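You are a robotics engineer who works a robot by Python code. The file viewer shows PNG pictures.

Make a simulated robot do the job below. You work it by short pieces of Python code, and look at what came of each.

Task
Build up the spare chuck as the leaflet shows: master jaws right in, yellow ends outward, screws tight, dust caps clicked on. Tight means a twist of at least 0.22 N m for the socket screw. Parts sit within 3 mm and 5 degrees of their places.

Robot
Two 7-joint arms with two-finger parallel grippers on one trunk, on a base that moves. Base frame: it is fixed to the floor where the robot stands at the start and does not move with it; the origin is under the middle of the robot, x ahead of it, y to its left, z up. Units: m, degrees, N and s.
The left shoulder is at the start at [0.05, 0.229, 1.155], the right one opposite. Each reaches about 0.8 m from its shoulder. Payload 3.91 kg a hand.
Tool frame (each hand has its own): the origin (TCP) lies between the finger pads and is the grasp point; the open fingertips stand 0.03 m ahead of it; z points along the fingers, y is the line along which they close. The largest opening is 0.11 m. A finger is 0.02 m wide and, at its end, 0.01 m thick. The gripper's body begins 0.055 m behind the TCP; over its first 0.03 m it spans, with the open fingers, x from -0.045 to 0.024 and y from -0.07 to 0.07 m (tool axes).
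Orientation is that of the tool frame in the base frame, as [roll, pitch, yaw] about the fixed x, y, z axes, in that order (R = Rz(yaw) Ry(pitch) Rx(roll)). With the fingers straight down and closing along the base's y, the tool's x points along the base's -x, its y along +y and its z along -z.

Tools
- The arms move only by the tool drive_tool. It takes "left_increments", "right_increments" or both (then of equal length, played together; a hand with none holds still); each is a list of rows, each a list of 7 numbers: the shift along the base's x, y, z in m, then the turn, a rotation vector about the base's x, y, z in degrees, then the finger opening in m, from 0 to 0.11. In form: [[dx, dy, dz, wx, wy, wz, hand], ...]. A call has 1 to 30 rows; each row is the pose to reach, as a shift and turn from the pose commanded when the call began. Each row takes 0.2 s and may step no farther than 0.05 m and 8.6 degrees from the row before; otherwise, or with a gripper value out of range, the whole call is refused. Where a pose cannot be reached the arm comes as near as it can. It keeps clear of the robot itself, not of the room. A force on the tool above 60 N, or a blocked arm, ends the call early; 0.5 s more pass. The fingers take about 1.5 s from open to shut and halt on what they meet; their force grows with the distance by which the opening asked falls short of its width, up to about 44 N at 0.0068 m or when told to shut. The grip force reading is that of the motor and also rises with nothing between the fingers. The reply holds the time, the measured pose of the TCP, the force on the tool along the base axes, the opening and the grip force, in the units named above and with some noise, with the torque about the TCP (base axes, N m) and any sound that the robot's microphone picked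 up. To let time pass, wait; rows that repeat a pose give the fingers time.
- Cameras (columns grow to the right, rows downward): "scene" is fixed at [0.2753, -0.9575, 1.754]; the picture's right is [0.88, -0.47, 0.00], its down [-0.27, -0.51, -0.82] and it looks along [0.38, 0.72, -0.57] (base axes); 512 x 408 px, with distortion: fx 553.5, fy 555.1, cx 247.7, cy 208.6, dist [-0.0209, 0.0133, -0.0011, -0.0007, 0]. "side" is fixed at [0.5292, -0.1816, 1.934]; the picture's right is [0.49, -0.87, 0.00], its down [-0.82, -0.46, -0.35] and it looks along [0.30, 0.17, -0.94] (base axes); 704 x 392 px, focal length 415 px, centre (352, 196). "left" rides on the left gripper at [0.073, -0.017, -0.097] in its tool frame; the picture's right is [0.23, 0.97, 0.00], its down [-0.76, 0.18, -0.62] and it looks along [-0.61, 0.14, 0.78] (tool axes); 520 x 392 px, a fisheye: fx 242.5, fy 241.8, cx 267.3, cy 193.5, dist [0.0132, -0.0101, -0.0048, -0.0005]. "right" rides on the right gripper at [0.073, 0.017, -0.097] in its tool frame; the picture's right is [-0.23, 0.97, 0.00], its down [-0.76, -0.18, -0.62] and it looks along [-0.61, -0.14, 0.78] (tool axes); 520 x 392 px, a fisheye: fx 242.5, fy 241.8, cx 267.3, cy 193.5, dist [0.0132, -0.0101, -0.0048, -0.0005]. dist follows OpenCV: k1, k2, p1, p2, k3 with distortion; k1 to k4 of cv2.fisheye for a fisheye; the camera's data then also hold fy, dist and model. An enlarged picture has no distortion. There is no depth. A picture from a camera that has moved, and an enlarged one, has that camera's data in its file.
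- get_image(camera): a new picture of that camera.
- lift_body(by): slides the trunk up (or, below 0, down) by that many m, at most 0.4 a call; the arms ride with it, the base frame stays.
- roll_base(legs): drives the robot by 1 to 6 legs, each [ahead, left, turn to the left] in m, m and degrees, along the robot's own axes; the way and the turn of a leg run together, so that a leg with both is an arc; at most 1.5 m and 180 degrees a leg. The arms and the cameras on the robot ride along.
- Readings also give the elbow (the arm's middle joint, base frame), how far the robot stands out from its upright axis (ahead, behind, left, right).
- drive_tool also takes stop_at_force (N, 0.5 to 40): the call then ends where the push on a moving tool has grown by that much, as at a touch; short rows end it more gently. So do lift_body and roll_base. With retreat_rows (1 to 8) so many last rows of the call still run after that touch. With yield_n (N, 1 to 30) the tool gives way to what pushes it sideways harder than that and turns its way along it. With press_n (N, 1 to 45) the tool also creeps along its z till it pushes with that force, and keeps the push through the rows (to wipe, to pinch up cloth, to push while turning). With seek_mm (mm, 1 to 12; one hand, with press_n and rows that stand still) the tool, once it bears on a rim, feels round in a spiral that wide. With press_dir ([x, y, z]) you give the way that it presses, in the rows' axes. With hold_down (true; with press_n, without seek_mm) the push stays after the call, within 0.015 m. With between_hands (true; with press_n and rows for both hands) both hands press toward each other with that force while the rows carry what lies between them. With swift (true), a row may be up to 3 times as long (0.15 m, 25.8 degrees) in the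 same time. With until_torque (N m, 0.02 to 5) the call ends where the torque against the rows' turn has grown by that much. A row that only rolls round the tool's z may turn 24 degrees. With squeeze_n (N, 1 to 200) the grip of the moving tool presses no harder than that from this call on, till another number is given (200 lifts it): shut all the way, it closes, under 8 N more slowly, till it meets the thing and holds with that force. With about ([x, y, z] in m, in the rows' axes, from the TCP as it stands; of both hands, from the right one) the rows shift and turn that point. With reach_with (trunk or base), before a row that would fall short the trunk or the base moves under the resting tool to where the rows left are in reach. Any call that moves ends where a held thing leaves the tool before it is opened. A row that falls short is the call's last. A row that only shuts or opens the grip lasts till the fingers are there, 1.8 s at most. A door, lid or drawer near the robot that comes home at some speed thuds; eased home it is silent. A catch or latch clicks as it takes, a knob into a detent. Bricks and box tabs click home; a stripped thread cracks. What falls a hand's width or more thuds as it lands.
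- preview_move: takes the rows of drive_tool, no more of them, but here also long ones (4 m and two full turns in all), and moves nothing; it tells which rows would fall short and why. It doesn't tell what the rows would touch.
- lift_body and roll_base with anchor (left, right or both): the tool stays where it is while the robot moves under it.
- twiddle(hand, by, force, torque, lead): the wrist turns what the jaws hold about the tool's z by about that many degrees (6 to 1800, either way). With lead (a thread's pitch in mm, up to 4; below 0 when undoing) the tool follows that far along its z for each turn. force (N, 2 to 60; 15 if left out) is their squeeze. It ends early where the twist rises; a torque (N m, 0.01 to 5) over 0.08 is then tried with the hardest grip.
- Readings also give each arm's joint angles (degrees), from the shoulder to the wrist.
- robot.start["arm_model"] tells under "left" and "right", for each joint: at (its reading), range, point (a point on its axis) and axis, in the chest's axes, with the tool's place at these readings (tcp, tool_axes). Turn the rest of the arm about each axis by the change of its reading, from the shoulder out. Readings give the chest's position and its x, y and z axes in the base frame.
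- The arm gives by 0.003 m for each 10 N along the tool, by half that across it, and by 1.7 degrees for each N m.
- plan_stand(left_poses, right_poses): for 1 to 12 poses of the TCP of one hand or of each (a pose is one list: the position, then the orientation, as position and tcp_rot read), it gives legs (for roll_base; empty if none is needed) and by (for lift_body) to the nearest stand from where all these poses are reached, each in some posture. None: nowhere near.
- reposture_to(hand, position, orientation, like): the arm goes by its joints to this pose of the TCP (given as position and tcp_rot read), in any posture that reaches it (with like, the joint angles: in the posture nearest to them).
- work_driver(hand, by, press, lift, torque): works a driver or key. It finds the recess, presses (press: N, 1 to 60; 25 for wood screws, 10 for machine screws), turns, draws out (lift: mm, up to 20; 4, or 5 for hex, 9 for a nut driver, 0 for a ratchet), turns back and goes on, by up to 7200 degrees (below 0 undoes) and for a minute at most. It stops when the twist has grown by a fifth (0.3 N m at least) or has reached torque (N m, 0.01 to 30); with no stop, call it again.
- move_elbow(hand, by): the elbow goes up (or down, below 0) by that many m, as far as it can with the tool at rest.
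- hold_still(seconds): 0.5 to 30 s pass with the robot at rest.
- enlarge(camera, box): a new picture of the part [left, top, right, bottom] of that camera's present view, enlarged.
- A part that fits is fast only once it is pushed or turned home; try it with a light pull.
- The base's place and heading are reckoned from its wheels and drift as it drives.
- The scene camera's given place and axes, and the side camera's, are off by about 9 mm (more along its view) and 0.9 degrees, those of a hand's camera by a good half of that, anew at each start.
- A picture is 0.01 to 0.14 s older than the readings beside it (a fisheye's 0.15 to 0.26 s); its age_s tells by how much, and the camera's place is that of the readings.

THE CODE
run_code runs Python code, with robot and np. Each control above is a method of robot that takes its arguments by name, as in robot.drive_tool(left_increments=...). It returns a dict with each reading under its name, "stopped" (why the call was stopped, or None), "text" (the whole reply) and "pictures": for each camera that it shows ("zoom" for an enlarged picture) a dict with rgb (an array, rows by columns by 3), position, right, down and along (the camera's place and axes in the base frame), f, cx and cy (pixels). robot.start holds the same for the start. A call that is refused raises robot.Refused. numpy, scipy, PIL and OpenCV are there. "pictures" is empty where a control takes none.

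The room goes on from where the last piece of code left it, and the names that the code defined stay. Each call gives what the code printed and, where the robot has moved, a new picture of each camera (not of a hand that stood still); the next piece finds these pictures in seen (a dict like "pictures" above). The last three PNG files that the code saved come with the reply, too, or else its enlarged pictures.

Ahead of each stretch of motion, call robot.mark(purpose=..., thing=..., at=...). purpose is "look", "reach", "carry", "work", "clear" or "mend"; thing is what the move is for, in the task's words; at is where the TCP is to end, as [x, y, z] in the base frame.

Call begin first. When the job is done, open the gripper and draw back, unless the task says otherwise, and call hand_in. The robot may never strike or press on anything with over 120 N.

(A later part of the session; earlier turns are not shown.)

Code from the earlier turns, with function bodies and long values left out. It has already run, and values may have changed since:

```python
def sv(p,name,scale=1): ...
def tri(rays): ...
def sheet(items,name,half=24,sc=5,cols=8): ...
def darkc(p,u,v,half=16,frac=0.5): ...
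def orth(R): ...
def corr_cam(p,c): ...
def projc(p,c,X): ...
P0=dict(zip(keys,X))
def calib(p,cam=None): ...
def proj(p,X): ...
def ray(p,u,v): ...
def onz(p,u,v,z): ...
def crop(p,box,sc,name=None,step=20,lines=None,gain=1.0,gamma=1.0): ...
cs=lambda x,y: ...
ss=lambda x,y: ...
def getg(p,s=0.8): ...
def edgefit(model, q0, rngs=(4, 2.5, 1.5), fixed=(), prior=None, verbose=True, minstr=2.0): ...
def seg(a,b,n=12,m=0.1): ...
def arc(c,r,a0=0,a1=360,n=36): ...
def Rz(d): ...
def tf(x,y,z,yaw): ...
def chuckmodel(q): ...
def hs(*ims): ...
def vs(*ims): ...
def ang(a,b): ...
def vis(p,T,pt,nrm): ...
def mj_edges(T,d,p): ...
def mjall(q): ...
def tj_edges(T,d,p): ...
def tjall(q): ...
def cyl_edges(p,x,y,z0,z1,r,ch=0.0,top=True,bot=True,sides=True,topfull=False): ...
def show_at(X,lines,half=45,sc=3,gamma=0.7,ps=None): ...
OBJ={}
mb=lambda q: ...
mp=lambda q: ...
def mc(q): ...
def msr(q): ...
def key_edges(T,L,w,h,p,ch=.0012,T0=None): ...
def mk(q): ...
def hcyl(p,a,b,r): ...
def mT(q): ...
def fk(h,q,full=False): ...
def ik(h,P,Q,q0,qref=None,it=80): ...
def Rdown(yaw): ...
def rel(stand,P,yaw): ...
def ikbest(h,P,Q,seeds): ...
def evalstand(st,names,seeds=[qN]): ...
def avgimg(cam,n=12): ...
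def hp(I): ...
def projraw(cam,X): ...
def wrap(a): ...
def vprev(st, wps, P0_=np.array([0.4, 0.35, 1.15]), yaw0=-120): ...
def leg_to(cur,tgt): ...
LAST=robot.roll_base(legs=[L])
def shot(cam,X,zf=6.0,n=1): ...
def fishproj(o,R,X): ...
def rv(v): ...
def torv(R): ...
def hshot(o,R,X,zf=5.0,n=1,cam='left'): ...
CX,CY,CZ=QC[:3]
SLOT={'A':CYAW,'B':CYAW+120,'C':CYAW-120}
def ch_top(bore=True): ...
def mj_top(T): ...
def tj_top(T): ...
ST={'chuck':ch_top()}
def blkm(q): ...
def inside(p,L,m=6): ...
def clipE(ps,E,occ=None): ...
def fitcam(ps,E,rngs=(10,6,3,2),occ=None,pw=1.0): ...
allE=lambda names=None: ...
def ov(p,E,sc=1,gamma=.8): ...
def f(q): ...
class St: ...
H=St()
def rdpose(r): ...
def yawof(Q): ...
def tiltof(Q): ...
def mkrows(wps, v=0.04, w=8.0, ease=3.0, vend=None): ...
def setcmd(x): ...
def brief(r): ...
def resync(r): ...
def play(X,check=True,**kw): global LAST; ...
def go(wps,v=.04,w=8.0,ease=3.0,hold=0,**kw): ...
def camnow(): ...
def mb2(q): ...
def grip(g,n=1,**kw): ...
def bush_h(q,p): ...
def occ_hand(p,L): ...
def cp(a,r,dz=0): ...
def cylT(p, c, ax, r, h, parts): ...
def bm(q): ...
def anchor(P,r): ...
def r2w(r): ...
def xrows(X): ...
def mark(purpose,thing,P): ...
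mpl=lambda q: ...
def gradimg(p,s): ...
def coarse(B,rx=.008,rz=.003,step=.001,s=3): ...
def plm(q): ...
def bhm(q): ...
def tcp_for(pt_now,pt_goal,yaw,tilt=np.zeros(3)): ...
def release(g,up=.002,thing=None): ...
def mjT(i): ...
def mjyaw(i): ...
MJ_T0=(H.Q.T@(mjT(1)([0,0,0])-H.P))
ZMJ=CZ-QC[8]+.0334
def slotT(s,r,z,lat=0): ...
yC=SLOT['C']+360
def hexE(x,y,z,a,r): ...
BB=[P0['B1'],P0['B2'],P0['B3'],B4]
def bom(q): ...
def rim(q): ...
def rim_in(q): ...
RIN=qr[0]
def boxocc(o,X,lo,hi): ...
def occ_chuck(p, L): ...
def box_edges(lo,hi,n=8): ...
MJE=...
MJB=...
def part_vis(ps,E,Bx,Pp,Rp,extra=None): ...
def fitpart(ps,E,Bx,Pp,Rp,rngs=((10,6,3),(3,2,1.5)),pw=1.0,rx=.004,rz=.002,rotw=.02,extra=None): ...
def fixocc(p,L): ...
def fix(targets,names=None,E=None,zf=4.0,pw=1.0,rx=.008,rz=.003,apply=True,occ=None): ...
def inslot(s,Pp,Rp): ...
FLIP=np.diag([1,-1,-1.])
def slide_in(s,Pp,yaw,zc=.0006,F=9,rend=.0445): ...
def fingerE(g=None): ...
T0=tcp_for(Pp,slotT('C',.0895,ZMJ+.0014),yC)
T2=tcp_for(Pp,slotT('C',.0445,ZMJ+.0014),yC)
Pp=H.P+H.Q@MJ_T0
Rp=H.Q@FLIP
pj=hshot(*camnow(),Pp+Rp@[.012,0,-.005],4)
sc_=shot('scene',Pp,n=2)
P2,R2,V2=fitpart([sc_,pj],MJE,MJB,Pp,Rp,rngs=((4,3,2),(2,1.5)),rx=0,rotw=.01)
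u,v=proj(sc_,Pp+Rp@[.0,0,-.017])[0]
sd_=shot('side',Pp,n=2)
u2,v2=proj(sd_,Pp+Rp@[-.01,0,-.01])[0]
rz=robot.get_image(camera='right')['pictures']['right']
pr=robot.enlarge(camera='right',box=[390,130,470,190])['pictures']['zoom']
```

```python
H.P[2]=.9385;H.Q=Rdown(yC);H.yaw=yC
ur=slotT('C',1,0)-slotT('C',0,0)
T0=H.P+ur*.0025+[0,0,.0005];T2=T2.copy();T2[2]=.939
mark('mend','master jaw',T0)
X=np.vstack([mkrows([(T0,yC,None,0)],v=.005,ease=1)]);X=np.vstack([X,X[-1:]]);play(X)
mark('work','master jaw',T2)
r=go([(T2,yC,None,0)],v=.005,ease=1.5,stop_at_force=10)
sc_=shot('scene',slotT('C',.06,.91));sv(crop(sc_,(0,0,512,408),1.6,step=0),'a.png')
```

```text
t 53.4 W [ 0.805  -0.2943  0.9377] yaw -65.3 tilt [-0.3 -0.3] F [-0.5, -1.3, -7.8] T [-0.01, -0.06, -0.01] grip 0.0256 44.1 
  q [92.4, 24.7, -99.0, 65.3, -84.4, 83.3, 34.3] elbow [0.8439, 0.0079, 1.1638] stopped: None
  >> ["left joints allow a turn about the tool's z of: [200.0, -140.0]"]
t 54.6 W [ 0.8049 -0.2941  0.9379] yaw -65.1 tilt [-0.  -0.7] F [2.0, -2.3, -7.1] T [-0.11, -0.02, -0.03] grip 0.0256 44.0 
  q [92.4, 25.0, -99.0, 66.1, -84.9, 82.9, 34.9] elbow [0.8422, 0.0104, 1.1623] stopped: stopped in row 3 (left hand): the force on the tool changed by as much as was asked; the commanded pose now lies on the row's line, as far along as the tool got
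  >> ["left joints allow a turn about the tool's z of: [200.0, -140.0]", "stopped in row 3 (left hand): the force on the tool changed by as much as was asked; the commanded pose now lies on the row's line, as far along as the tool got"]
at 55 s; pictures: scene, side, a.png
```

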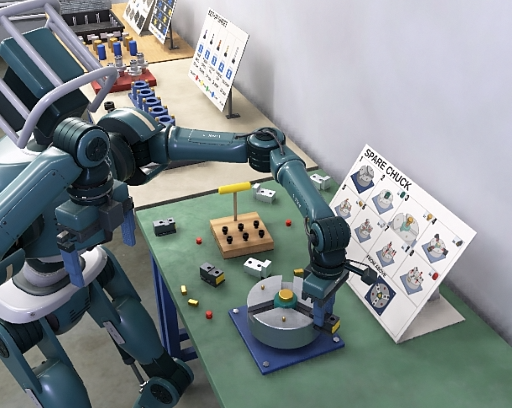

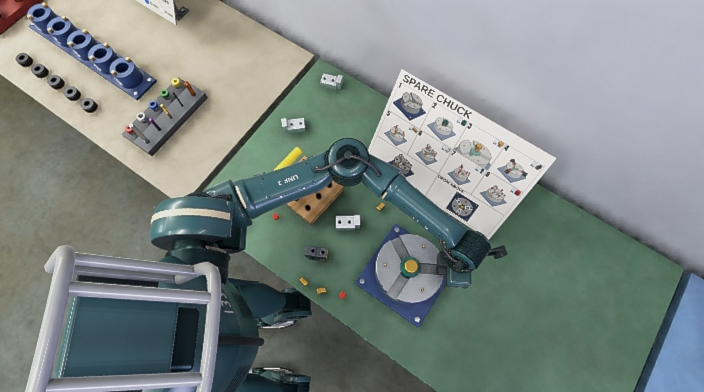

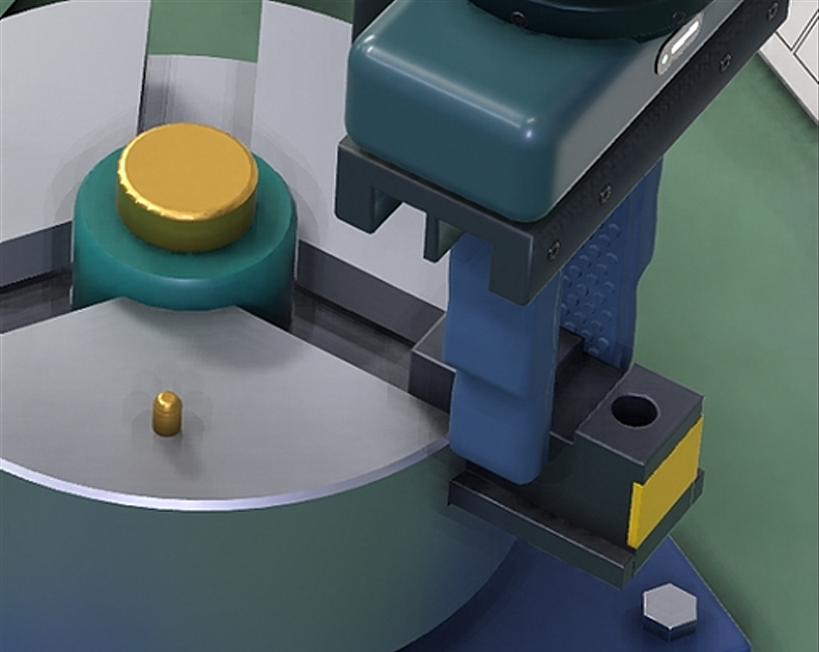

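```python
H.P=np.array([.8049,-.2940,.939]);H.Q=Rdown(yC);H.yaw=yC
def mjtcp(s,r,dz): return slotT(s,r,ZMJ+dz)-Rdown(SLOT[s])@MJ_T0
print(mjtcp('C',.0893,.0019),H.P)
Trest=mjtcp('C',.058,.0221)
mark('mend','master jaw',Trest)
go([(mjtcp('C',.0905,.0005),yC,None,.001),(mjtcp('C',.119,.0005),yC,None,.006),(mjtcp('C',.119,.030),yC,None,.008),(mjtcp('C',.058,.029),yC,None,.004),(mjtcp('C',.058,.0245),yC,None,0)],v=.012,ease=2)
go([(Trest+[0,0,-.0012],yC,None,0)],v=.004,ease=1,stop_at_force=6)
sc_=shot('scene',slotT('C',.06,.92));sv(crop(sc_,(0,0,512,408),1.4,step=0),'a.png')
```

```text
[ 0.8048 -0.2942  0.939 ] [ 0.8049 -0.294   0.939 ]
t 57.3 W [ 0.7898 -0.2652  0.9629] yaw -65.2 tilt [-0.3 -0. ] F [0.5, -0.3, -4.1] T [0.02, -0.03, -0.01] grip 0.0256 44.0 
  q [95.0, 30.1, -98.0, 76.7, -84.3, 85.7, 40.4] elbow [0.8576, 0.0362, 1.1782] stopped: None
  >> ["left joints allow a turn about the tool's z of: [210.0, -130.0]"]
t 58.0 W [ 0.7922 -0.2645  0.9596] yaw -65.2 tilt [-0.3 -0. ] F [-0.2, 1.3, -2.5] T [0.04, -0.01, 0.03] grip 0.0256 44.1 
  q [94.8, 30.1, -98.1, 76.6, -84.4, 85.4, 40.3] elbow [0.8606, 0.0322, 1.1743] stopped: None
  >> ["left joints allow a turn about the tool's z of: [210.0, -130.0]"]
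at 58 s; pictures: scene, left, side, a.png
```

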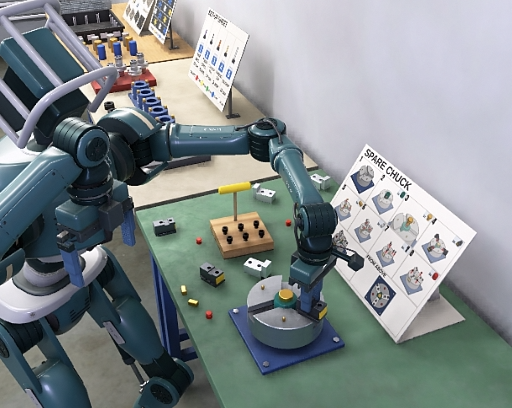

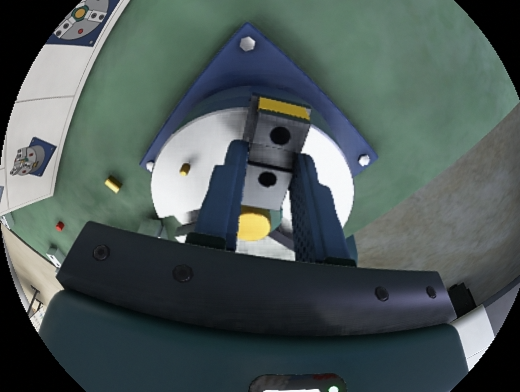

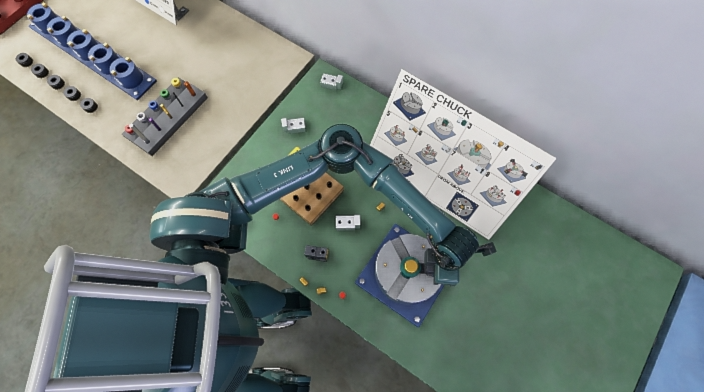

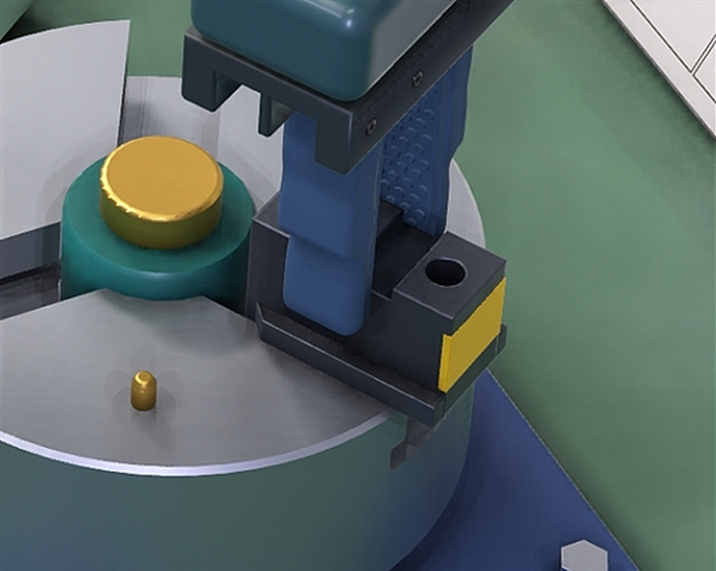

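```python
ST['rim']=[arc([CX,CY,CZ],RIN,a+14,a+106,36) for a in SLOT.values()]
ps=fix([BB[1],BB[2],BB[3],cp(175,.05)],['chuck','bolts'],zf=5,apply=False);Pp=H.Pm+H.Qm@MJ_T0;inslot('C',Pp,H.Qm@FLIP);print(H.P)
dz=(CZ+.0335+.0205+.0035)-H.Pm[2]+.0003;print(dz)
x=np.r_[H.P,H.yaw,.033,0,0,0];x2=x.copy();x2[2]+=dz
mark('mend','master jaw',x2[:3])
play(np.array([x,x2,x2]),check=False);grip(0.0)
ps=fix([BB[1],BB[2],BB[3],cp(175,.05)],['chuck','bolts'],zf=5)
Pp=np.r_[Pp[:2],CZ+.0335];Rp=H.Q@FLIP
pj=hshot(*camnow(),Pp+Rp@[.012,0,-.005],4);sc_=shot('scene',Pp,n=2)
P2,R2,V2=fitpart([sc_,pj],MJE,MJB,Pp,Rp,rngs=((5,3,2),(2,1.5)),rx=.002,rotw=.002,pw=3);inslot('C',P2,R2)
MJ_T1=H.Q.T@(P2-H.P);print(MJ_T0,MJ_T1)
sv(hs(ov(pj,[L for p,L in V2 if p is pj],1),ov(sc_,[L for p,L in V2 if p is sc_],1.3)),'a.png')
```

```text
n 79 / 79 med 0.15 inl 0.85
n 77 / 78 med 0.13 inl 0.87
fix: P [ 0.7907 -0.2653  0.9598] moved mm [-0.97  0.49  1.81] yaw -65.34 tilt [-0.03  0.47]
in slot frame mm [56.99 -0.6  22.76] roll,pitch,yaw [ 0.16  0.44 -0.17]
[ 0.7917 -0.2657  0.958 ]
0.0033236846242092107
t 59.0 W [ 0.79   -0.2652  0.9616] yaw -65.3 tilt [-0.3 -0.1] F [-0.3, -0.5, -0.8] T [0.0, 0.04, -0.03] grip 0.033 0.1 
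  q [95.0, 30.1, -98.0, 76.8, -84.4, 85.6, 40.4] elbow [0.8573, 0.0325, 1.1761] stopped: None
  >> ["left joints allow a turn about the tool's z of: [210.0, -130.0]"]
t 59.6 W [ 0.7911 -0.2646  0.9636] yaw -65.3 tilt [-0.2 -0.1] F [0.1, 1.0, -0.4] T [0.03, 0.0, 0.01] grip 0.0259 44.1 
  q [95.0, 30.2, -98.0, 76.9, -84.4, 85.6, 40.4] elbow [0.8607, 0.0353, 1.1747] stopped: None
  >> ["left joints allow a turn about the tool's z of: [210.0, -130.0]"]
n 78 / 78 med 0.15 inl 0.87
n 78 / 78 med 0.14 inl 0.88
fix: P [ 0.7907 -0.2644  0.9617] moved mm [-1.01  1.38  0.43] yaw -65.33 tilt [0.03 0.35]
n 238 / 264 med 0.55 inl 0.7
n 228 / 265 med 0.5 inl 0.74
in slot frame mm [56.96 -0.4  22.49] roll,pitch,yaw [ 0.9  -0.52 -0.17]
[-0.006  -0.      0.0205] [-0.0052  0.0001  0.0227]
at 60 s; pictures: scene, side, a.png
```

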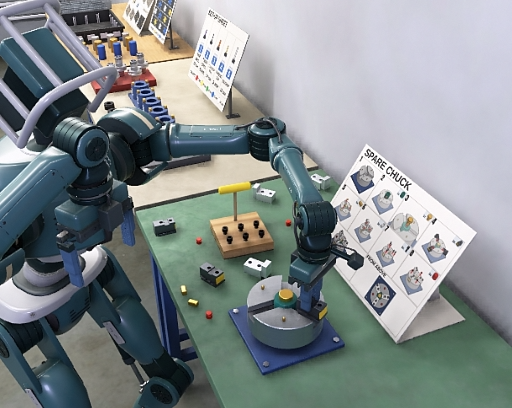

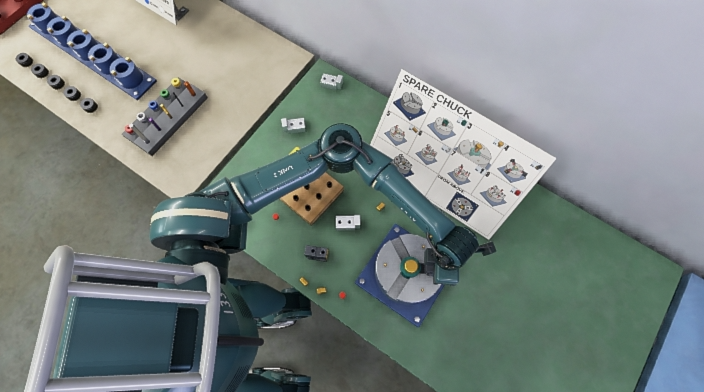

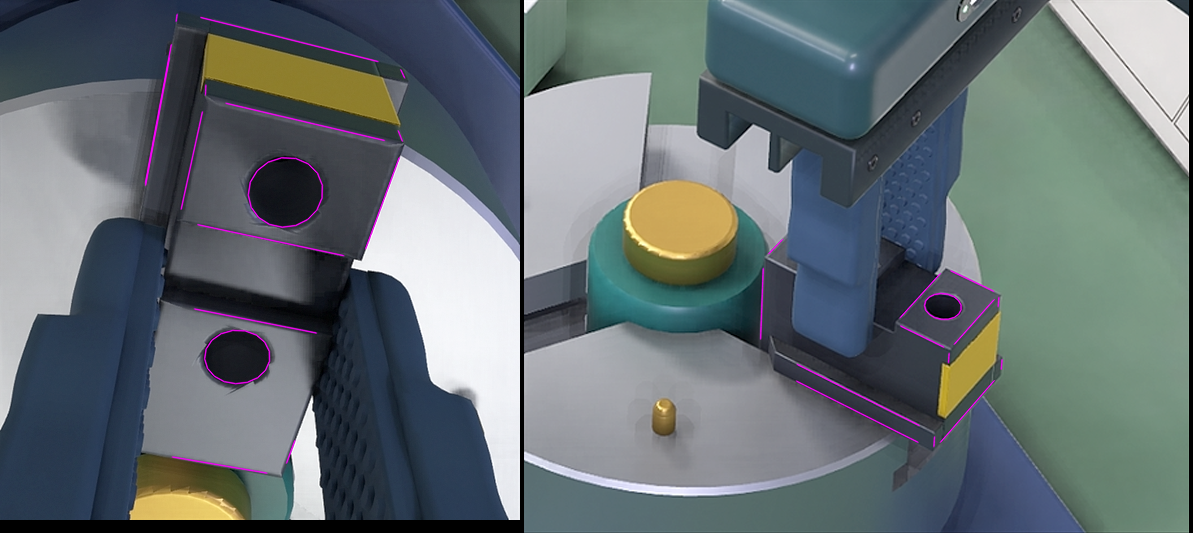

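```python
MJ_T0=MJ_T1.copy();ZMJ+=.0004
H.held=[([-.028,-.018,.022],[.032,.018,.057])]
mark('carry','master jaw',mjtcp('C',.113,.002))
go([(mjtcp('C',.058,.030),yC,None,.004),(mjtcp('C',.116,.030),yC,None,.008),(mjtcp('C',.113,.003),yC,None,0)],v=.015,ease=2)
def mjfix(s,targets,names):
    global Pp,MJ_T0
    ps=fix(targets,names,zf=5,rx=.006)
    Pp=H.P+H.Q@MJ_T0;Rp=H.Q@MJ_R0;inslot(s,Pp,Rp)
    pj=hshot(*camnow(),Pp+Rp@[.012,0,-.005],4);sc_=shot('scene',Pp,n=2);sd_=shot('side',Pp)
    P2,R2,V2=fitpart([sc_,pj],MJE,MJB,Pp,Rp,rngs=((5,3,2),(2,1.5)),rx=.002,rotw=.002,pw=3);inslot(s,P2,R2)
    sv(hs(ov(ps[0],allE(),.6),ov(pj,[L for p,L in V2 if p is pj],1),ov(sc_,[L for p,L in V2 if p is sc_],1.3)),'a.png');return P2,R2
MJ_R0=FLIP
P2,R2=mjfix('C',[BB[1],BB[2],BB[3],cp(-65,.06)],['chuck','bolts'])
```

```text
t 61.6 W [ 0.8135 -0.3134  0.941 ] yaw -65.3 tilt [-0.5 -0.4] F [-0.1, 0.2, -3.5] T [0.03, 0.03, -0.01] grip 0.0259 44.2 
  q [91.6, 20.3, -97.5, 56.0, -84.6, 84.6, 29.5] elbow [0.83, -0.0105, 1.1594] stopped: None
  >> ["left joints allow a turn about the tool's z of: [200.0, -140.0]"]
n 84 / 84 med 0.25 inl 0.94
n 84 / 84 med 0.24 inl 0.89
fix: P [ 0.8153 -0.3154  0.9428] moved mm [ 0.7  -0.54  0.12] yaw -65.25 tilt [-0.29  0.03]
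in slot frame mm [113.72   0.32   3.14] roll,pitch,yaw [-0.25  0.15 -0.08]
n 231 / 267 med 0.57 inl 0.69
n 210 / 266 med 0.5 inl 0.78
in slot frame mm [113.35   0.27   2.44] roll,pitch,yaw [ 0.85 -0.34 -0.69]
at 62 s; pictures: scene, left, side, a.png
```

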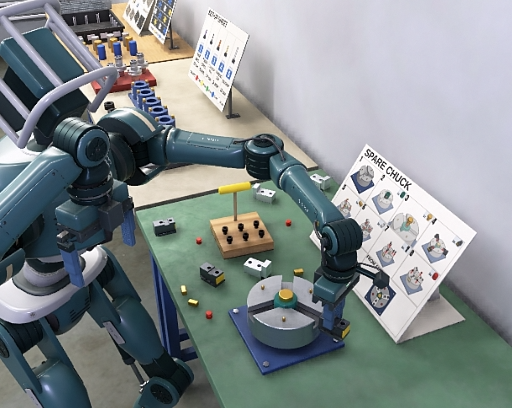

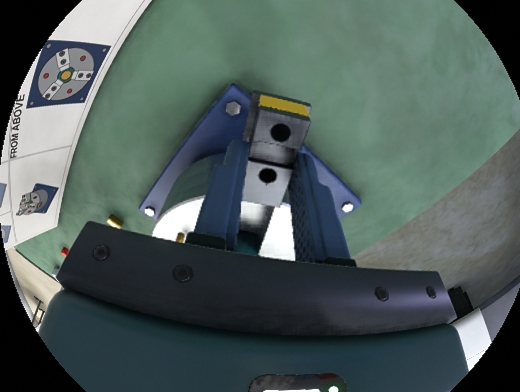

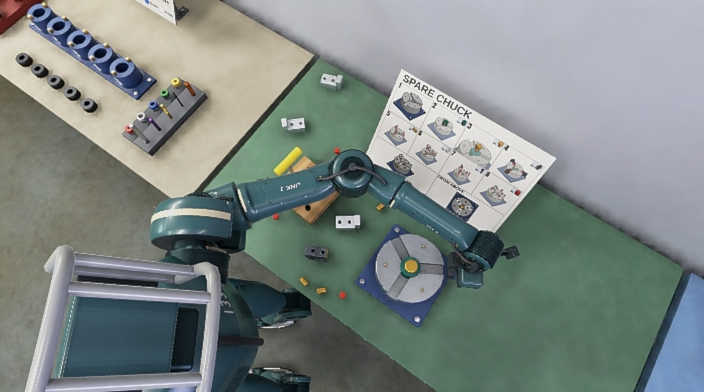

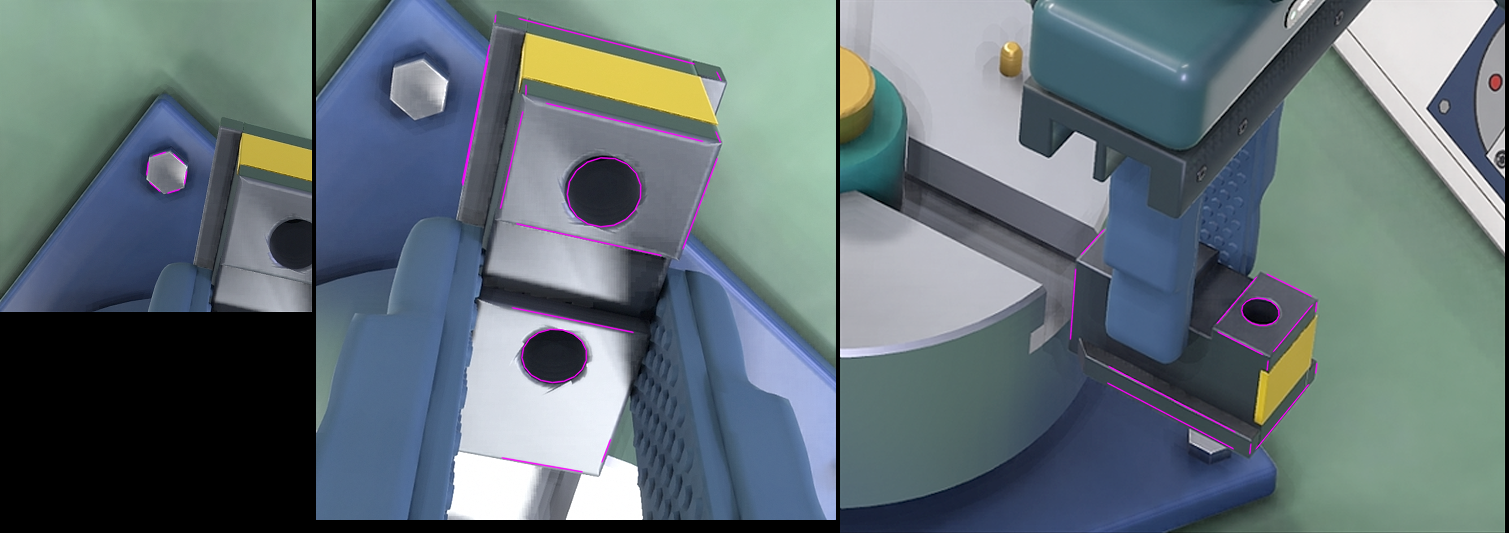

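```python
def slide_in(s,Pp,yaw,F=10,rend=.0440):
    W=[(tcp_for(Pp,slotT(s,r,ZMJ+z),yaw),yaw,None,.001) for r,z in ((.109,.0014),(.1048,.0010),(.1025,.0001),(rend,0.0))]
    mark('work','master jaw',W[-1][0])
    return go(W,v=.005,ease=1.5,stop_at_force=F)
Pq=.7*P2+.3*Pp
r=slide_in('C',Pq,yC)
sc_=shot('scene',slotT('C',.05,.91));sv(crop(sc_,(0,0,512,408),1.5,step=0),'a.png')
```

```text
t 65.1 W [ 0.7875 -0.2559  0.9402] yaw -64.8 tilt [ 0.1 -0.7] F [2.6, -4.6, -3.7] T [0.02, -0.1, -0.04] grip 0.0259 43.4 
  q [93.0, 32.5, -98.3, 81.6, -86.9, 83.0, 43.6] elbow [0.867, 0.0411, 1.1641] stopped: None
  >> ["left joints allow a turn about the tool's z of: [210.0, -130.0]"]
at 65 s; pictures: scene, left, side, a.png
```

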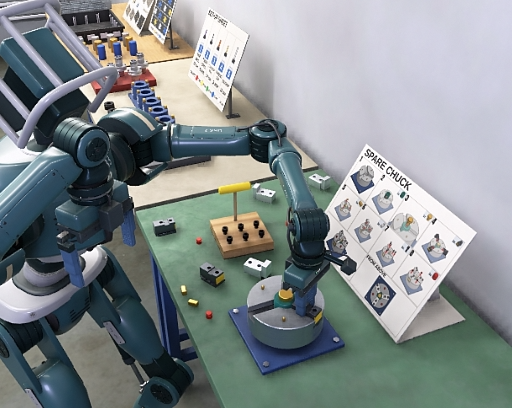

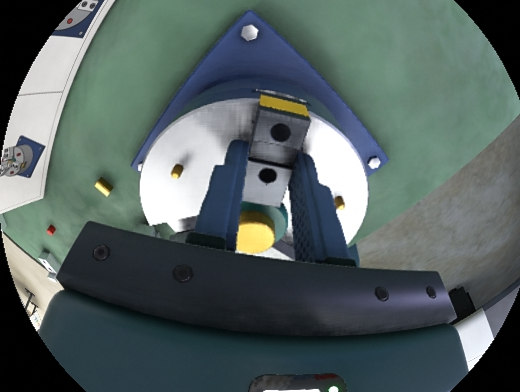

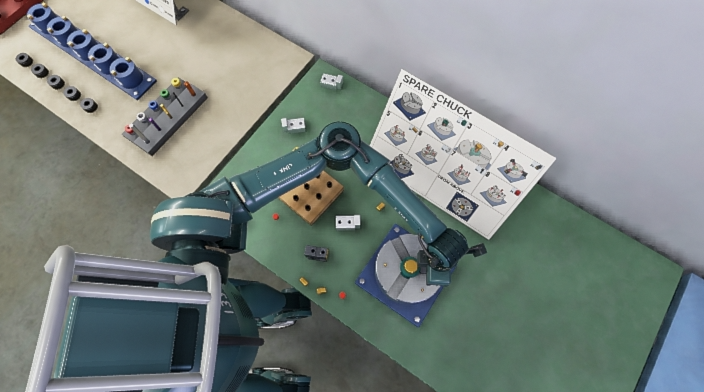

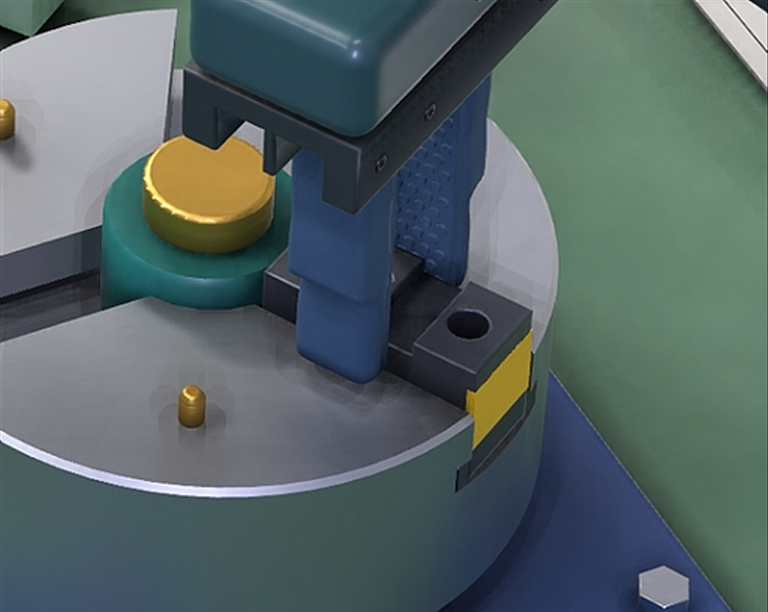

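```python
Pcmd=H.P.copy()
ps=fix([BB[1],BB[2],cp(-65,.06),cp(-5,.06),cp(-125,.06)],['chuck','bolts','rim'],zf=4,apply=False)
Pk,Qk=H.P,H.Q;H.P,H.Q=H.Pm,H.Qm
Pp=H.P+H.Q@MJ_T0;Rp=H.Q@FLIP;inslot('C',Pp,Rp)
pj=hshot(*camnow(),Pp+Rp@[.012,0,-.005],4);sc_=shot('scene',Pp,n=2)
P2,R2,V2=fitpart([sc_,pj],MJE,MJB,Pp,Rp,rngs=((5,3,2),(2,1.5)),rx=.002,rotw=.002,pw=3);inslot('C',P2,R2)
H.P,H.Q=Pk,Qk
sv(ov(ps[3],allE(),.6),'a.png')
mark('clear','master jaw',H.P+[0,0,.07])
ur=slotT('C',1,0)-slotT('C',0,0)
x=np.r_[H.P+ur*.0012+[0,0,.0003],H.yaw,.038,0,0,0];play(np.array([x]),check=False);H.held=[];H.gm=None
def basepose(r):
    c=r['chest position'];A=np.array(r['chest axes']);return np.array([c[0],c[1],np.degrees(np.arctan2(A[0,1],A[0,0])),c[2]])
print(basepose(LAST),LAST['chest axes'])
def vprev(st,wps):
    # st: (x,y,heading,trunk change) of a stand to try, in the reckoned frame; wps: (P, yaw) unwrapped from the present yaw
    b=basepose(LAST);p0=Rz(-H.dpos)@(H.P-H.off);rows=[];pp=p0;py=H.yaw;dh=b[2]-st[2]
    for P,y in wps:
        Pr=Rz(dh)@(Rz(-H.dpos)@(np.array(P)-H.off)-[st[0],st[1],st[3]])+[b[0],b[1],0];yr=y+dh
        n=int(np.ceil(abs(yr-py)/100)) or 1
        for k in range(1,n+1): rows.append([*(pp+(Pr-pp)*k/n-p0),0,0,wrap(py+(yr-py)*k/n-H.yaw),.05])
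        pp,py=Pr,yr
    return robot.preview_move(left_increments=[[float(x) for x in r] for r in rows])['text']
```

```text
n 189 / 192 med 0.22 inl 0.92
n 191 / 195 med 0.15 inl 0.94
fix: P [ 0.786  -0.254   0.9399] moved mm [ 0.23 -1.53 -0.21] yaw -64.84 tilt [ 0.28 -0.29]
in slot frame mm [45.89 -0.38  0.24] roll,pitch,yaw [ 0.13 -0.38  0.32]
n 162 / 191 med 0.51 inl 0.67
n 156 / 192 med 0.44 inl 0.77
in slot frame mm [45.92 -0.37  0.78] roll,pitch,yaw [ 0.13 -0.39  0.32]
t 65.9 W [ 0.7864 -0.255   0.9412] yaw -64.8 tilt [-0.3 -0.6] F [0.0, 1.1, 0.6] T [-0.01, -0.02, -0.02] grip 0.0378 0.0 
  q [92.8, 32.4, -98.2, 81.2, -86.5, 83.2, 43.2] elbow [0.8686, 0.0441, 1.1638] stopped: None
  >> ["left joints allow a turn about the tool's z of: [210.0, -130.0]"]
[  0.3734   0.1178 -58.2855   1.1547] [[0.5257, -0.8507, 0.0001], [0.8507, 0.5257, 0.0], [0.0, 0.0001, 1.0]]
at 66 s; pictures: scene, left, side, a.png
```

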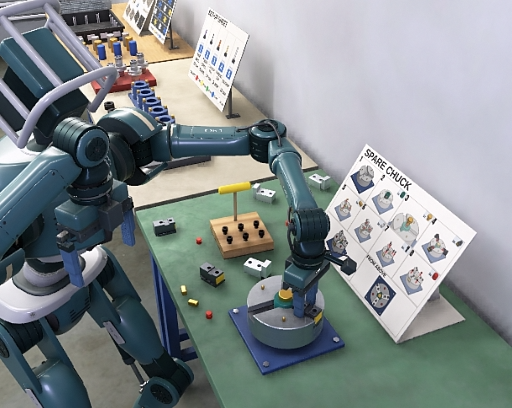

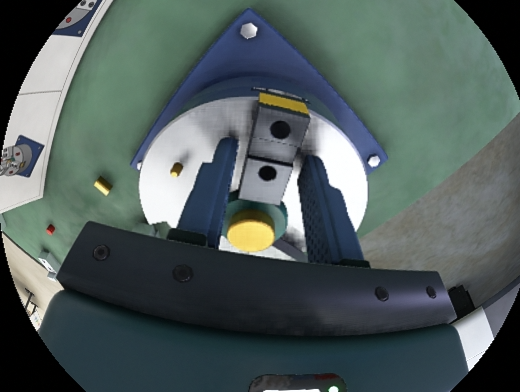

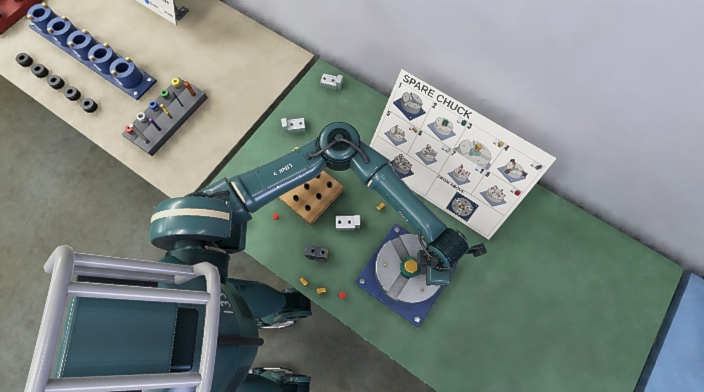

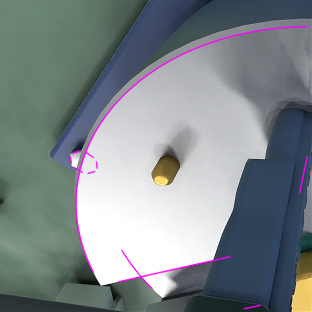

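```python
KQ=OBJ['keys'];KP=[np.array([KQ[3*i],KQ[3*i+1],KQ[9]]) for i in range(3)]
def up(P,z): return np.array([P[0],P[1],z])
m2=mjT(2)([.006,0,.0235]);m3=mjT(3)([.006,0,.0235]);t3=np.array([.807,-.003,.85])
seqs=[[(up(H.P,1.02),295),(up(m2,1.0),353),(m2,353),(up(m2,1.0),353),([.70,.05,1.01],380),(slotT('A',.12,1.0),415),(slotT('A',.12,.94),415),(slotT('A',.05,.94),415),(slotT('A',.05,1.0),415),(up(m3,.97),292),(m3,292),(up(m3,.97),292),(slotT('B',.12,1.0),175),(slotT('B',.12,.94),175),(slotT('B',.05,.94),175)],
[(up(H.P,1.02),295),(slotT('B',.05,1.0),175),(up(KP[2],.97),166),(up(KP[2],.85),166),(slotT('C',.06,1.0),205),(slotT('C',.06,.95),205),(up(KP[0],.97),257),(up(KP[0],.85),257),(slotT('B',.06,1.0),265),(up(KP[1],.97),310),(up(KP[1],.85),310),(slotT('A',.06,1.0),325),(up(t3,.97),301),(t3,301),(slotT('B',.06,1.0),355)]]
for st in [(.27,-.07,-35,0),(.25,-.07,-35,0),(.24,-.05,-45,0),(.22,-.02,-58.3,0),(.25,-.07,-35,.05),(.27,-.10,-25,0),(.22,-.04,-45,.03)]:
    print(st,[vprev(st,s)[:150] for s in seqs])
sv(np.zeros((8,8,3),np.uint8),'a.png')
```

```text
(0.27, -0.07, -35, 0) ['every row is in reach', 'left hand would fall short: row 8, 9, 11, 12 (row 8: joint 4 at its end (1 is at the shoulder); short by 0.043 m and 7.0 degrees; another posture of t']
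(0.25, -0.07, -35, 0) ['every row is in reach', 'left hand would fall short: row 8, 9 (row 8: joint 4 at its end (1 is at the shoulder); short by 0.022 m and 3.0 degrees; another posture of the arm r']
(0.24, -0.05, -45, 0) ['left hand would fall short: row 3, 4 (row 3: joint 2, 6 at its end (1 is at the shoulder); short by 0.131 m and 0.0 degrees; another posture of the ar', 'left hand would fall short: row 8, 9, 11, 12 (row 8: joint 4 at its end (1 is at the shoulder); short by 0.045 m and 7.0 degrees; another posture of t']
(0.22, -0.02, -58.3, 0) ['left hand would fall short: row 2, 3, 4, 5 (row 2: joint 2, 6 at its end (1 is at the shoulder); short by 0.105 m and 11.0 degrees; another posture of', 'left hand would fall short: row 8, 9, 10, 11, 12 (row 8: joint 4 at its end (1 is at the shoulder); short by 0.059 m and 9.0 degrees; another posture ']
(0.25, -0.07, -35, 0.05) ['every row is in reach', 'left hand would fall short: row 8, 9 (row 8: joint 4 at its end (1 is at the shoulder); short by 0.018 m and 3.0 degrees; another posture of the arm r']
(0.27, -0.1, -25, 0) ['every row is in reach', 'left hand would fall short: row 8, 9 (row 8: joint 4 at its end (1 is at the shoulder); short by 0.012 m and 2.0 degrees; another posture of the arm r']
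(0.22, -0.04, -45, 0.03) ['every row is in reach', 'left hand would fall short: row 8, 9 (row 8: joint 4 at its end (1 is at the shoulder); short by 0.017 m and 3.0 degrees; another posture of the arm r']
at 66 s; pictures: scene, side, a.png
```

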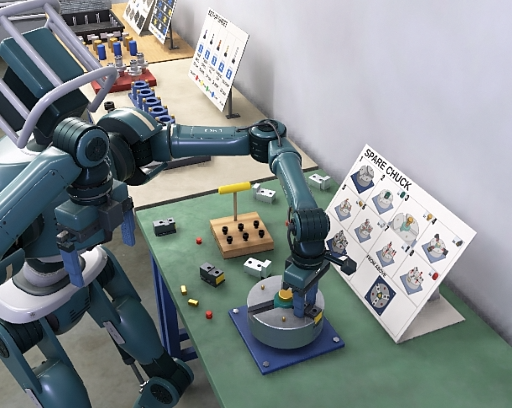

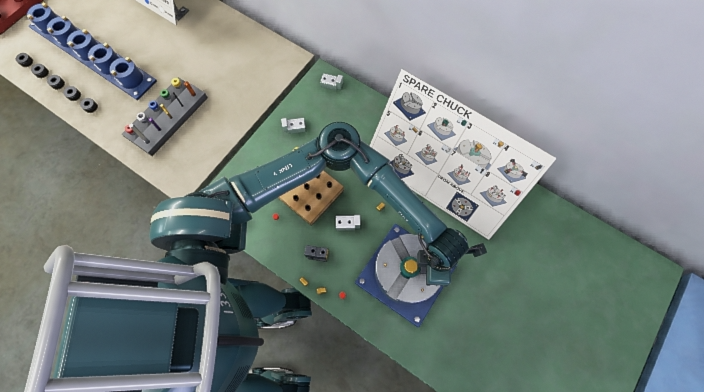

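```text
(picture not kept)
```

```python
for st in [(.21,-.07,-35,0),(.20,-.06,-35,0),(.23,-.10,-28,0),(.19,-.05,-40,0),(.22,-.09,-30,0)]:
    print(st,[vprev(st,s)[:150] for s in seqs])
sv(np.zeros((8,8,3),np.uint8),'a.png')
```

```text
(0.21, -0.07, -35, 0) ['every row is in reach', 'every row is in reach']
(0.2, -0.06, -35, 0) ['every row is in reach', 'every row is in reach']
(0.23, -0.1, -28, 0) ['every row is in reach', 'every row is in reach']
(0.19, -0.05, -40, 0) ['every row is in reach', 'every row is in reach']
(0.22, -0.09, -30, 0) ['every row is in reach', 'every row is in reach']
at 66 s; pictures: scene, side, a.png
```

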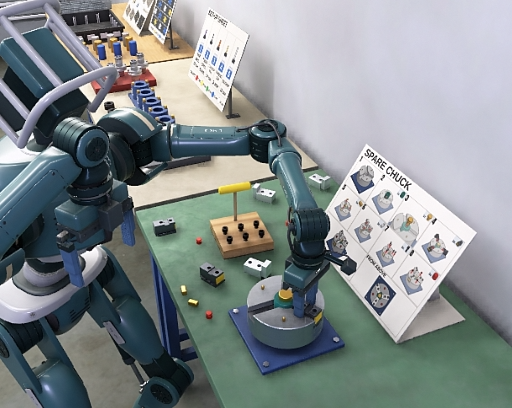

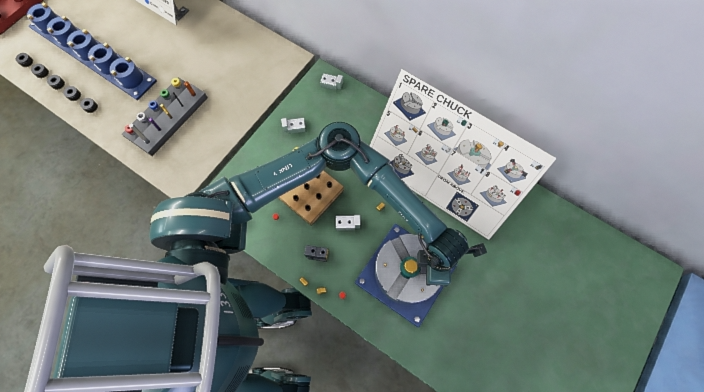

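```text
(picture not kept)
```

```python
def roll(tgt):
    global LAST
    b=basepose(LAST);L=leg_to(b[:3],tgt);print('leg',L)
    LAST=robot.roll_base(legs=[L]);brief(LAST);b2=basepose(LAST);print('base',b2)
    resync(LAST);H.Q=Rdown(H.yaw)
def refix(targets,names,rx=.016):
    ps=fix(targets,names,rx=rx,rz=.003,zf=3)
    p,Q=rdpose(LAST);H.dyaw=wrap(yawof(H.Q)-yawof(Q));H.dpos=H.dyaw;anchor(H.P,LAST);print('dyaw',H.dyaw);return ps
go([(up(H.P,1.02),None,.046,0)])
mark('reach','master jaw',m2)
roll((.22,-.09,-30))
ST['mjC']=mj_top(tf(*slotT('C',.0459,ZMJ),SLOT['C']))
ps=refix([cp(-65,.06),cp(55,.06),cp(175,.06),cp(-5,.06),P0['tj3a']],['chuck','bolts','tj3','blk','mj3'])
sv(hs(*[ov(z,allE(),.55) for z in ps]),'a.png')
```

```text
t 67.9 W [ 0.7876 -0.2543  1.0207] yaw -64.8 tilt [-0.1 -0.4] F [0.3, 0.0, 0.2] T [0.01, 0.03, 0.0] grip 0.0457 0.1 
  q [101.7, 31.7, -96.7, 79.8, -80.1, 90.9, 42.3] elbow [0.8619, 0.0464, 1.2041] stopped: None
  >> ["left joints allow a turn about the tool's z of: [210.0, -130.0]"]
leg [0.0345652089574266, -0.2594217840641716, 28.290397795472757]
t 71.0 W [ 0.7563 -0.2289  1.0208] yaw -37.6 tilt [ 0.2 -0.4] F [0.6, 0.1, -0.2] T [0.02, -0.02, -0.01] grip 0.0457 0.1 
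  q [101.7, 31.8, -96.8, 79.9, -80.2, 90.9, 42.3] elbow [0.6848, 0.0656, 1.2013] stopped: None
base [  0.2198  -0.0896 -31.0561   1.1509]
n 706 / 744 med 0.12 inl 0.97
n 713 / 750 med 0.13 inl 0.98
fix: P [ 0.7589 -0.213   1.0197] moved mm [ 2.6  15.88 -1.03] yaw -36.51 tilt [-0.05  0.09]
dyaw -0.10605349347073911
at 71 s; pictures: scene, right, left, side, a.png
```

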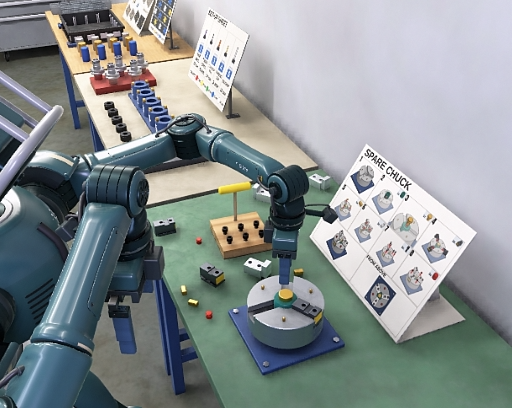

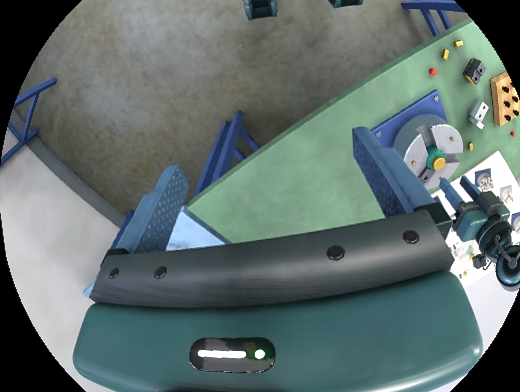

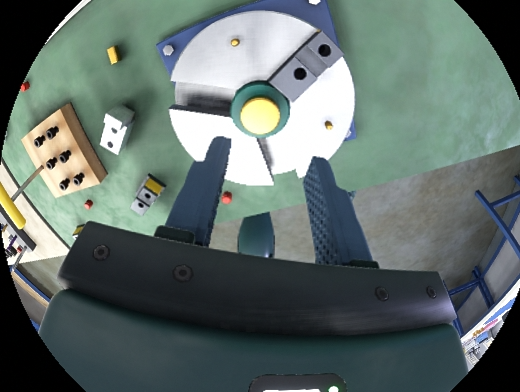

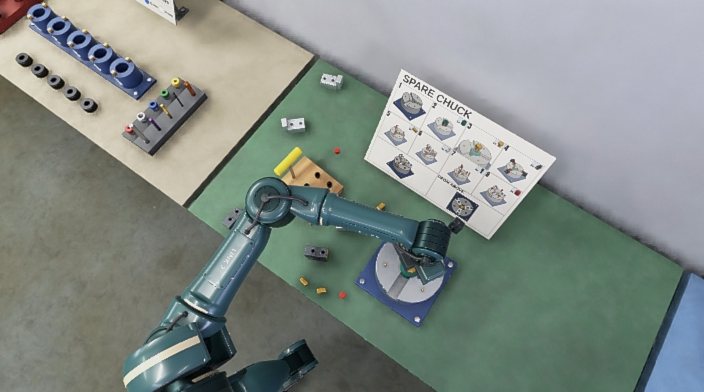

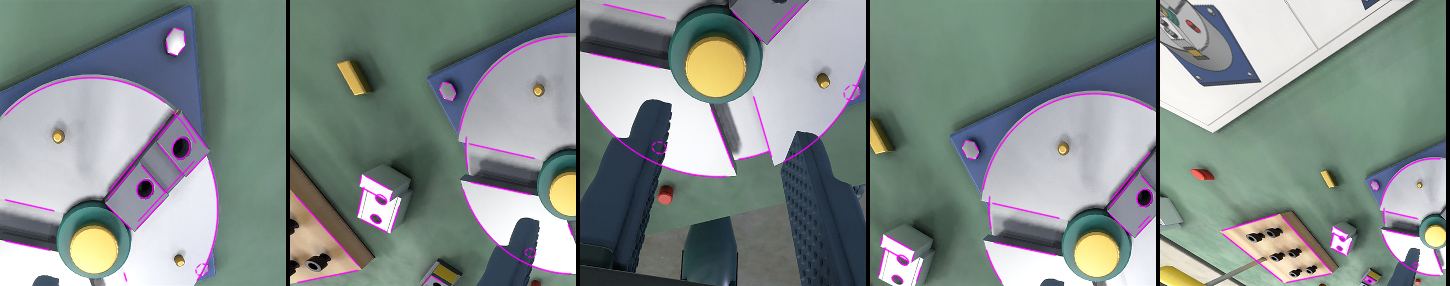

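```python
y2=mjyaw(2)+360;m2=mjT(2)([.006,0,.0234])
mark('reach','master jaw',m2)
go([(up(m2,.99)+[.01,-.04,0],y2,.046,.08),(m2+[0,0,.05],y2,.046,.02),(m2+[0,0,.022],y2,.046,0)])
ps=fix([P0['mj2a'],P0['blk2'],P0['blk3'],P0['mj3a']],['mj2','blk','mj3','tj3'])
sv(hs(*[ov(z,allE(),.55) for z in ps]),'a.png')
```

```text
t 74.8 W [0.6571 0.2796 0.8918] yaw -6.9 tilt [ 0.5 -0.4] F [0.2, -0.1, 0.2] T [0.01, 0.0, -0.02] grip 0.0457 0.0 
  q [99.2, 123.7, -106.7, 118.9, -98.8, 84.0, 20.7] elbow [0.3898, 0.3899, 1.1166] stopped: None
  >> ["left joints allow a turn about the tool's z of: [190.0, -150.0]"]
n 211 / 216 med 0.53 inl 0.77
n 196 / 211 med 0.4 inl 0.79
fix: P [0.6582 0.2804 0.8954] moved mm [-1.22  1.24  3.24] yaw -6.90 tilt [-0.12  0.09]
at 75 s; pictures: scene, left, side, a.png
```

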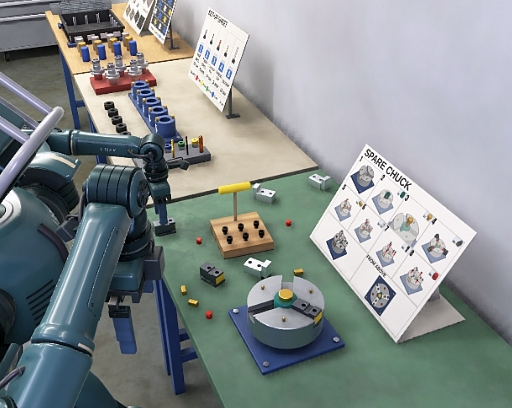

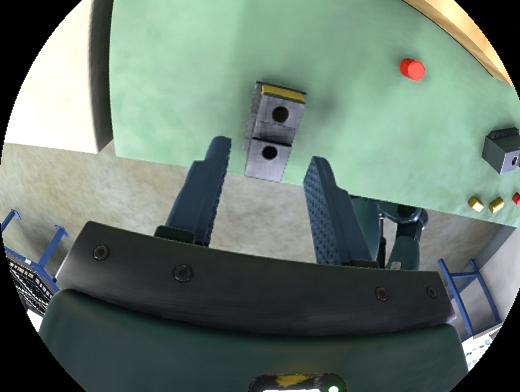

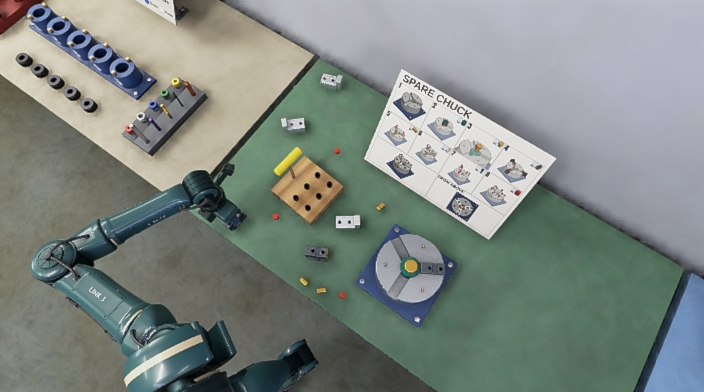

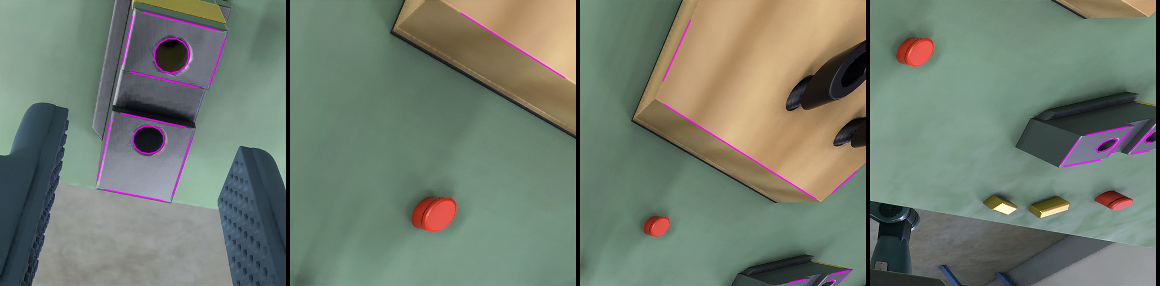

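```python
def mj_grasp(i,yaw,targets,names):
    global MJ_T0,MJ_R0
    Tg=mjT(i)([.006,0,.0234])
    go([(Tg+[0,0,.014],yaw,.044,.004),(Tg,yaw,.038,0)],v=.015)
    grip(0.0);H.gm=LAST['left_grip_width']
    ps=fix(targets,names,rx=.003,rz=.002)
    Pp=mjT(i)([0,0,0]);Rp=Rz(mjyaw(i));pj=hshot(*camnow(),Pp+Rp@[.012,0,-.005],4)
    MJ_T0=H.Q.T@(Pp+[0,0,.0003]-H.P);MJ_R0=FLIP;print('in hand',MJ_T0);del ST['mj%d'%i];H.held=[([-.028,-.018,.022],[.032,.018,.058])];return Tg
Tg=mj_grasp(2,y2,[P0['mj2a'],P0['blk2'],P0['mj3a']],['mj2','blk','mj3'])
yA=SLOT['A']+360;Th_=mjtcp('A',.118,.004)
mark('carry','master jaw',Th_)
go([(Tg+[0,0,.07],None,None,.04),([.70,.05,.985],y2+25,None,.08),(up(Th_,.99)+[.002,.003,0],yA,None,.025),(Th_,yA,None,0)],v=.035)
P2,R2=mjfix('A',[BB[3],BB[0],BB[1],cp(55,.06),P0['tj3a'],cp(115,.07),cp(-5,.07)],['chuck','bolts','tj3','rim','mj3','blk'])
```

```text
t 76.5 W [0.6595 0.2795 0.8713] yaw -6.9 tilt [ 0.5 -0.5] F [0.3, -0.3, -0.3] T [-0.05, 0.01, 0.0] grip 0.0374 0.1 
  q [99.5, 122.5, -112.0, 117.6, -101.1, 79.5, 21.4] elbow [0.3926, 0.3873, 1.1175] stopped: None
  >> ["left joints allow a turn about the tool's z of: [190.0, -150.0]"]
t 77.1 W [0.6594 0.2796 0.8714] yaw -6.9 tilt [ 0.6 -0.4] F [0.0, 0.6, 0.5] T [0.07, -0.04, 0.01] grip 0.0256 43.9 
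  q [99.5, 122.5, -111.9, 117.7, -101.1, 79.5, 21.4] elbow [0.3926, 0.3873, 1.1175] stopped: None
  >> ["left joints allow a turn about the tool's z of: [190.0, -150.0]"]
n 101 / 103 med 0.31 inl 0.65
n 93 / 104 med 0.28 inl 0.73
fix: P [0.6587 0.2792 0.8675] moved mm [-0.67 -0.   -2.67] yaw -6.97 tilt [ 0.05 -0.02]
in hand [-0.0054 -0.0001  0.0204]
t 81.4 W [ 0.837  -0.1074  0.9406] yaw 55.2 tilt [0.2 0.2] F [-0.1, 0.4, -3.9] T [-0.02, -0.01, 0.02] grip 0.0256 43.6 
  q [94.7, 44.8, -100.3, 76.6, -85.4, 84.0, 117.5] elbow [0.6854, 0.1332, 1.1665] stopped: None
  >> ["left joints allow a turn about the tool's z of: [290.0, -50.0]"]
n 142 / 149 med 0.37 inl 0.62
n 131 / 151 med 0.26 inl 0.74
fix: P [ 0.8368 -0.1067  0.9403] moved mm [ 0.85  0.17 -1.07] yaw 54.95 tilt [-0.3   0.21]
in slot frame mm [118.63  -0.48   2.93] roll,pitch,yaw [ 0.37 -0.    0.11]
n 267 / 275 med 0.61 inl 0.69
n 243 / 278 med 0.43 inl 0.79
in slot frame mm [118.91  -0.55   2.95] roll,pitch,yaw [ 0.2  -0.12  0.11]
at 81 s; pictures: scene, left, side, a.png
```

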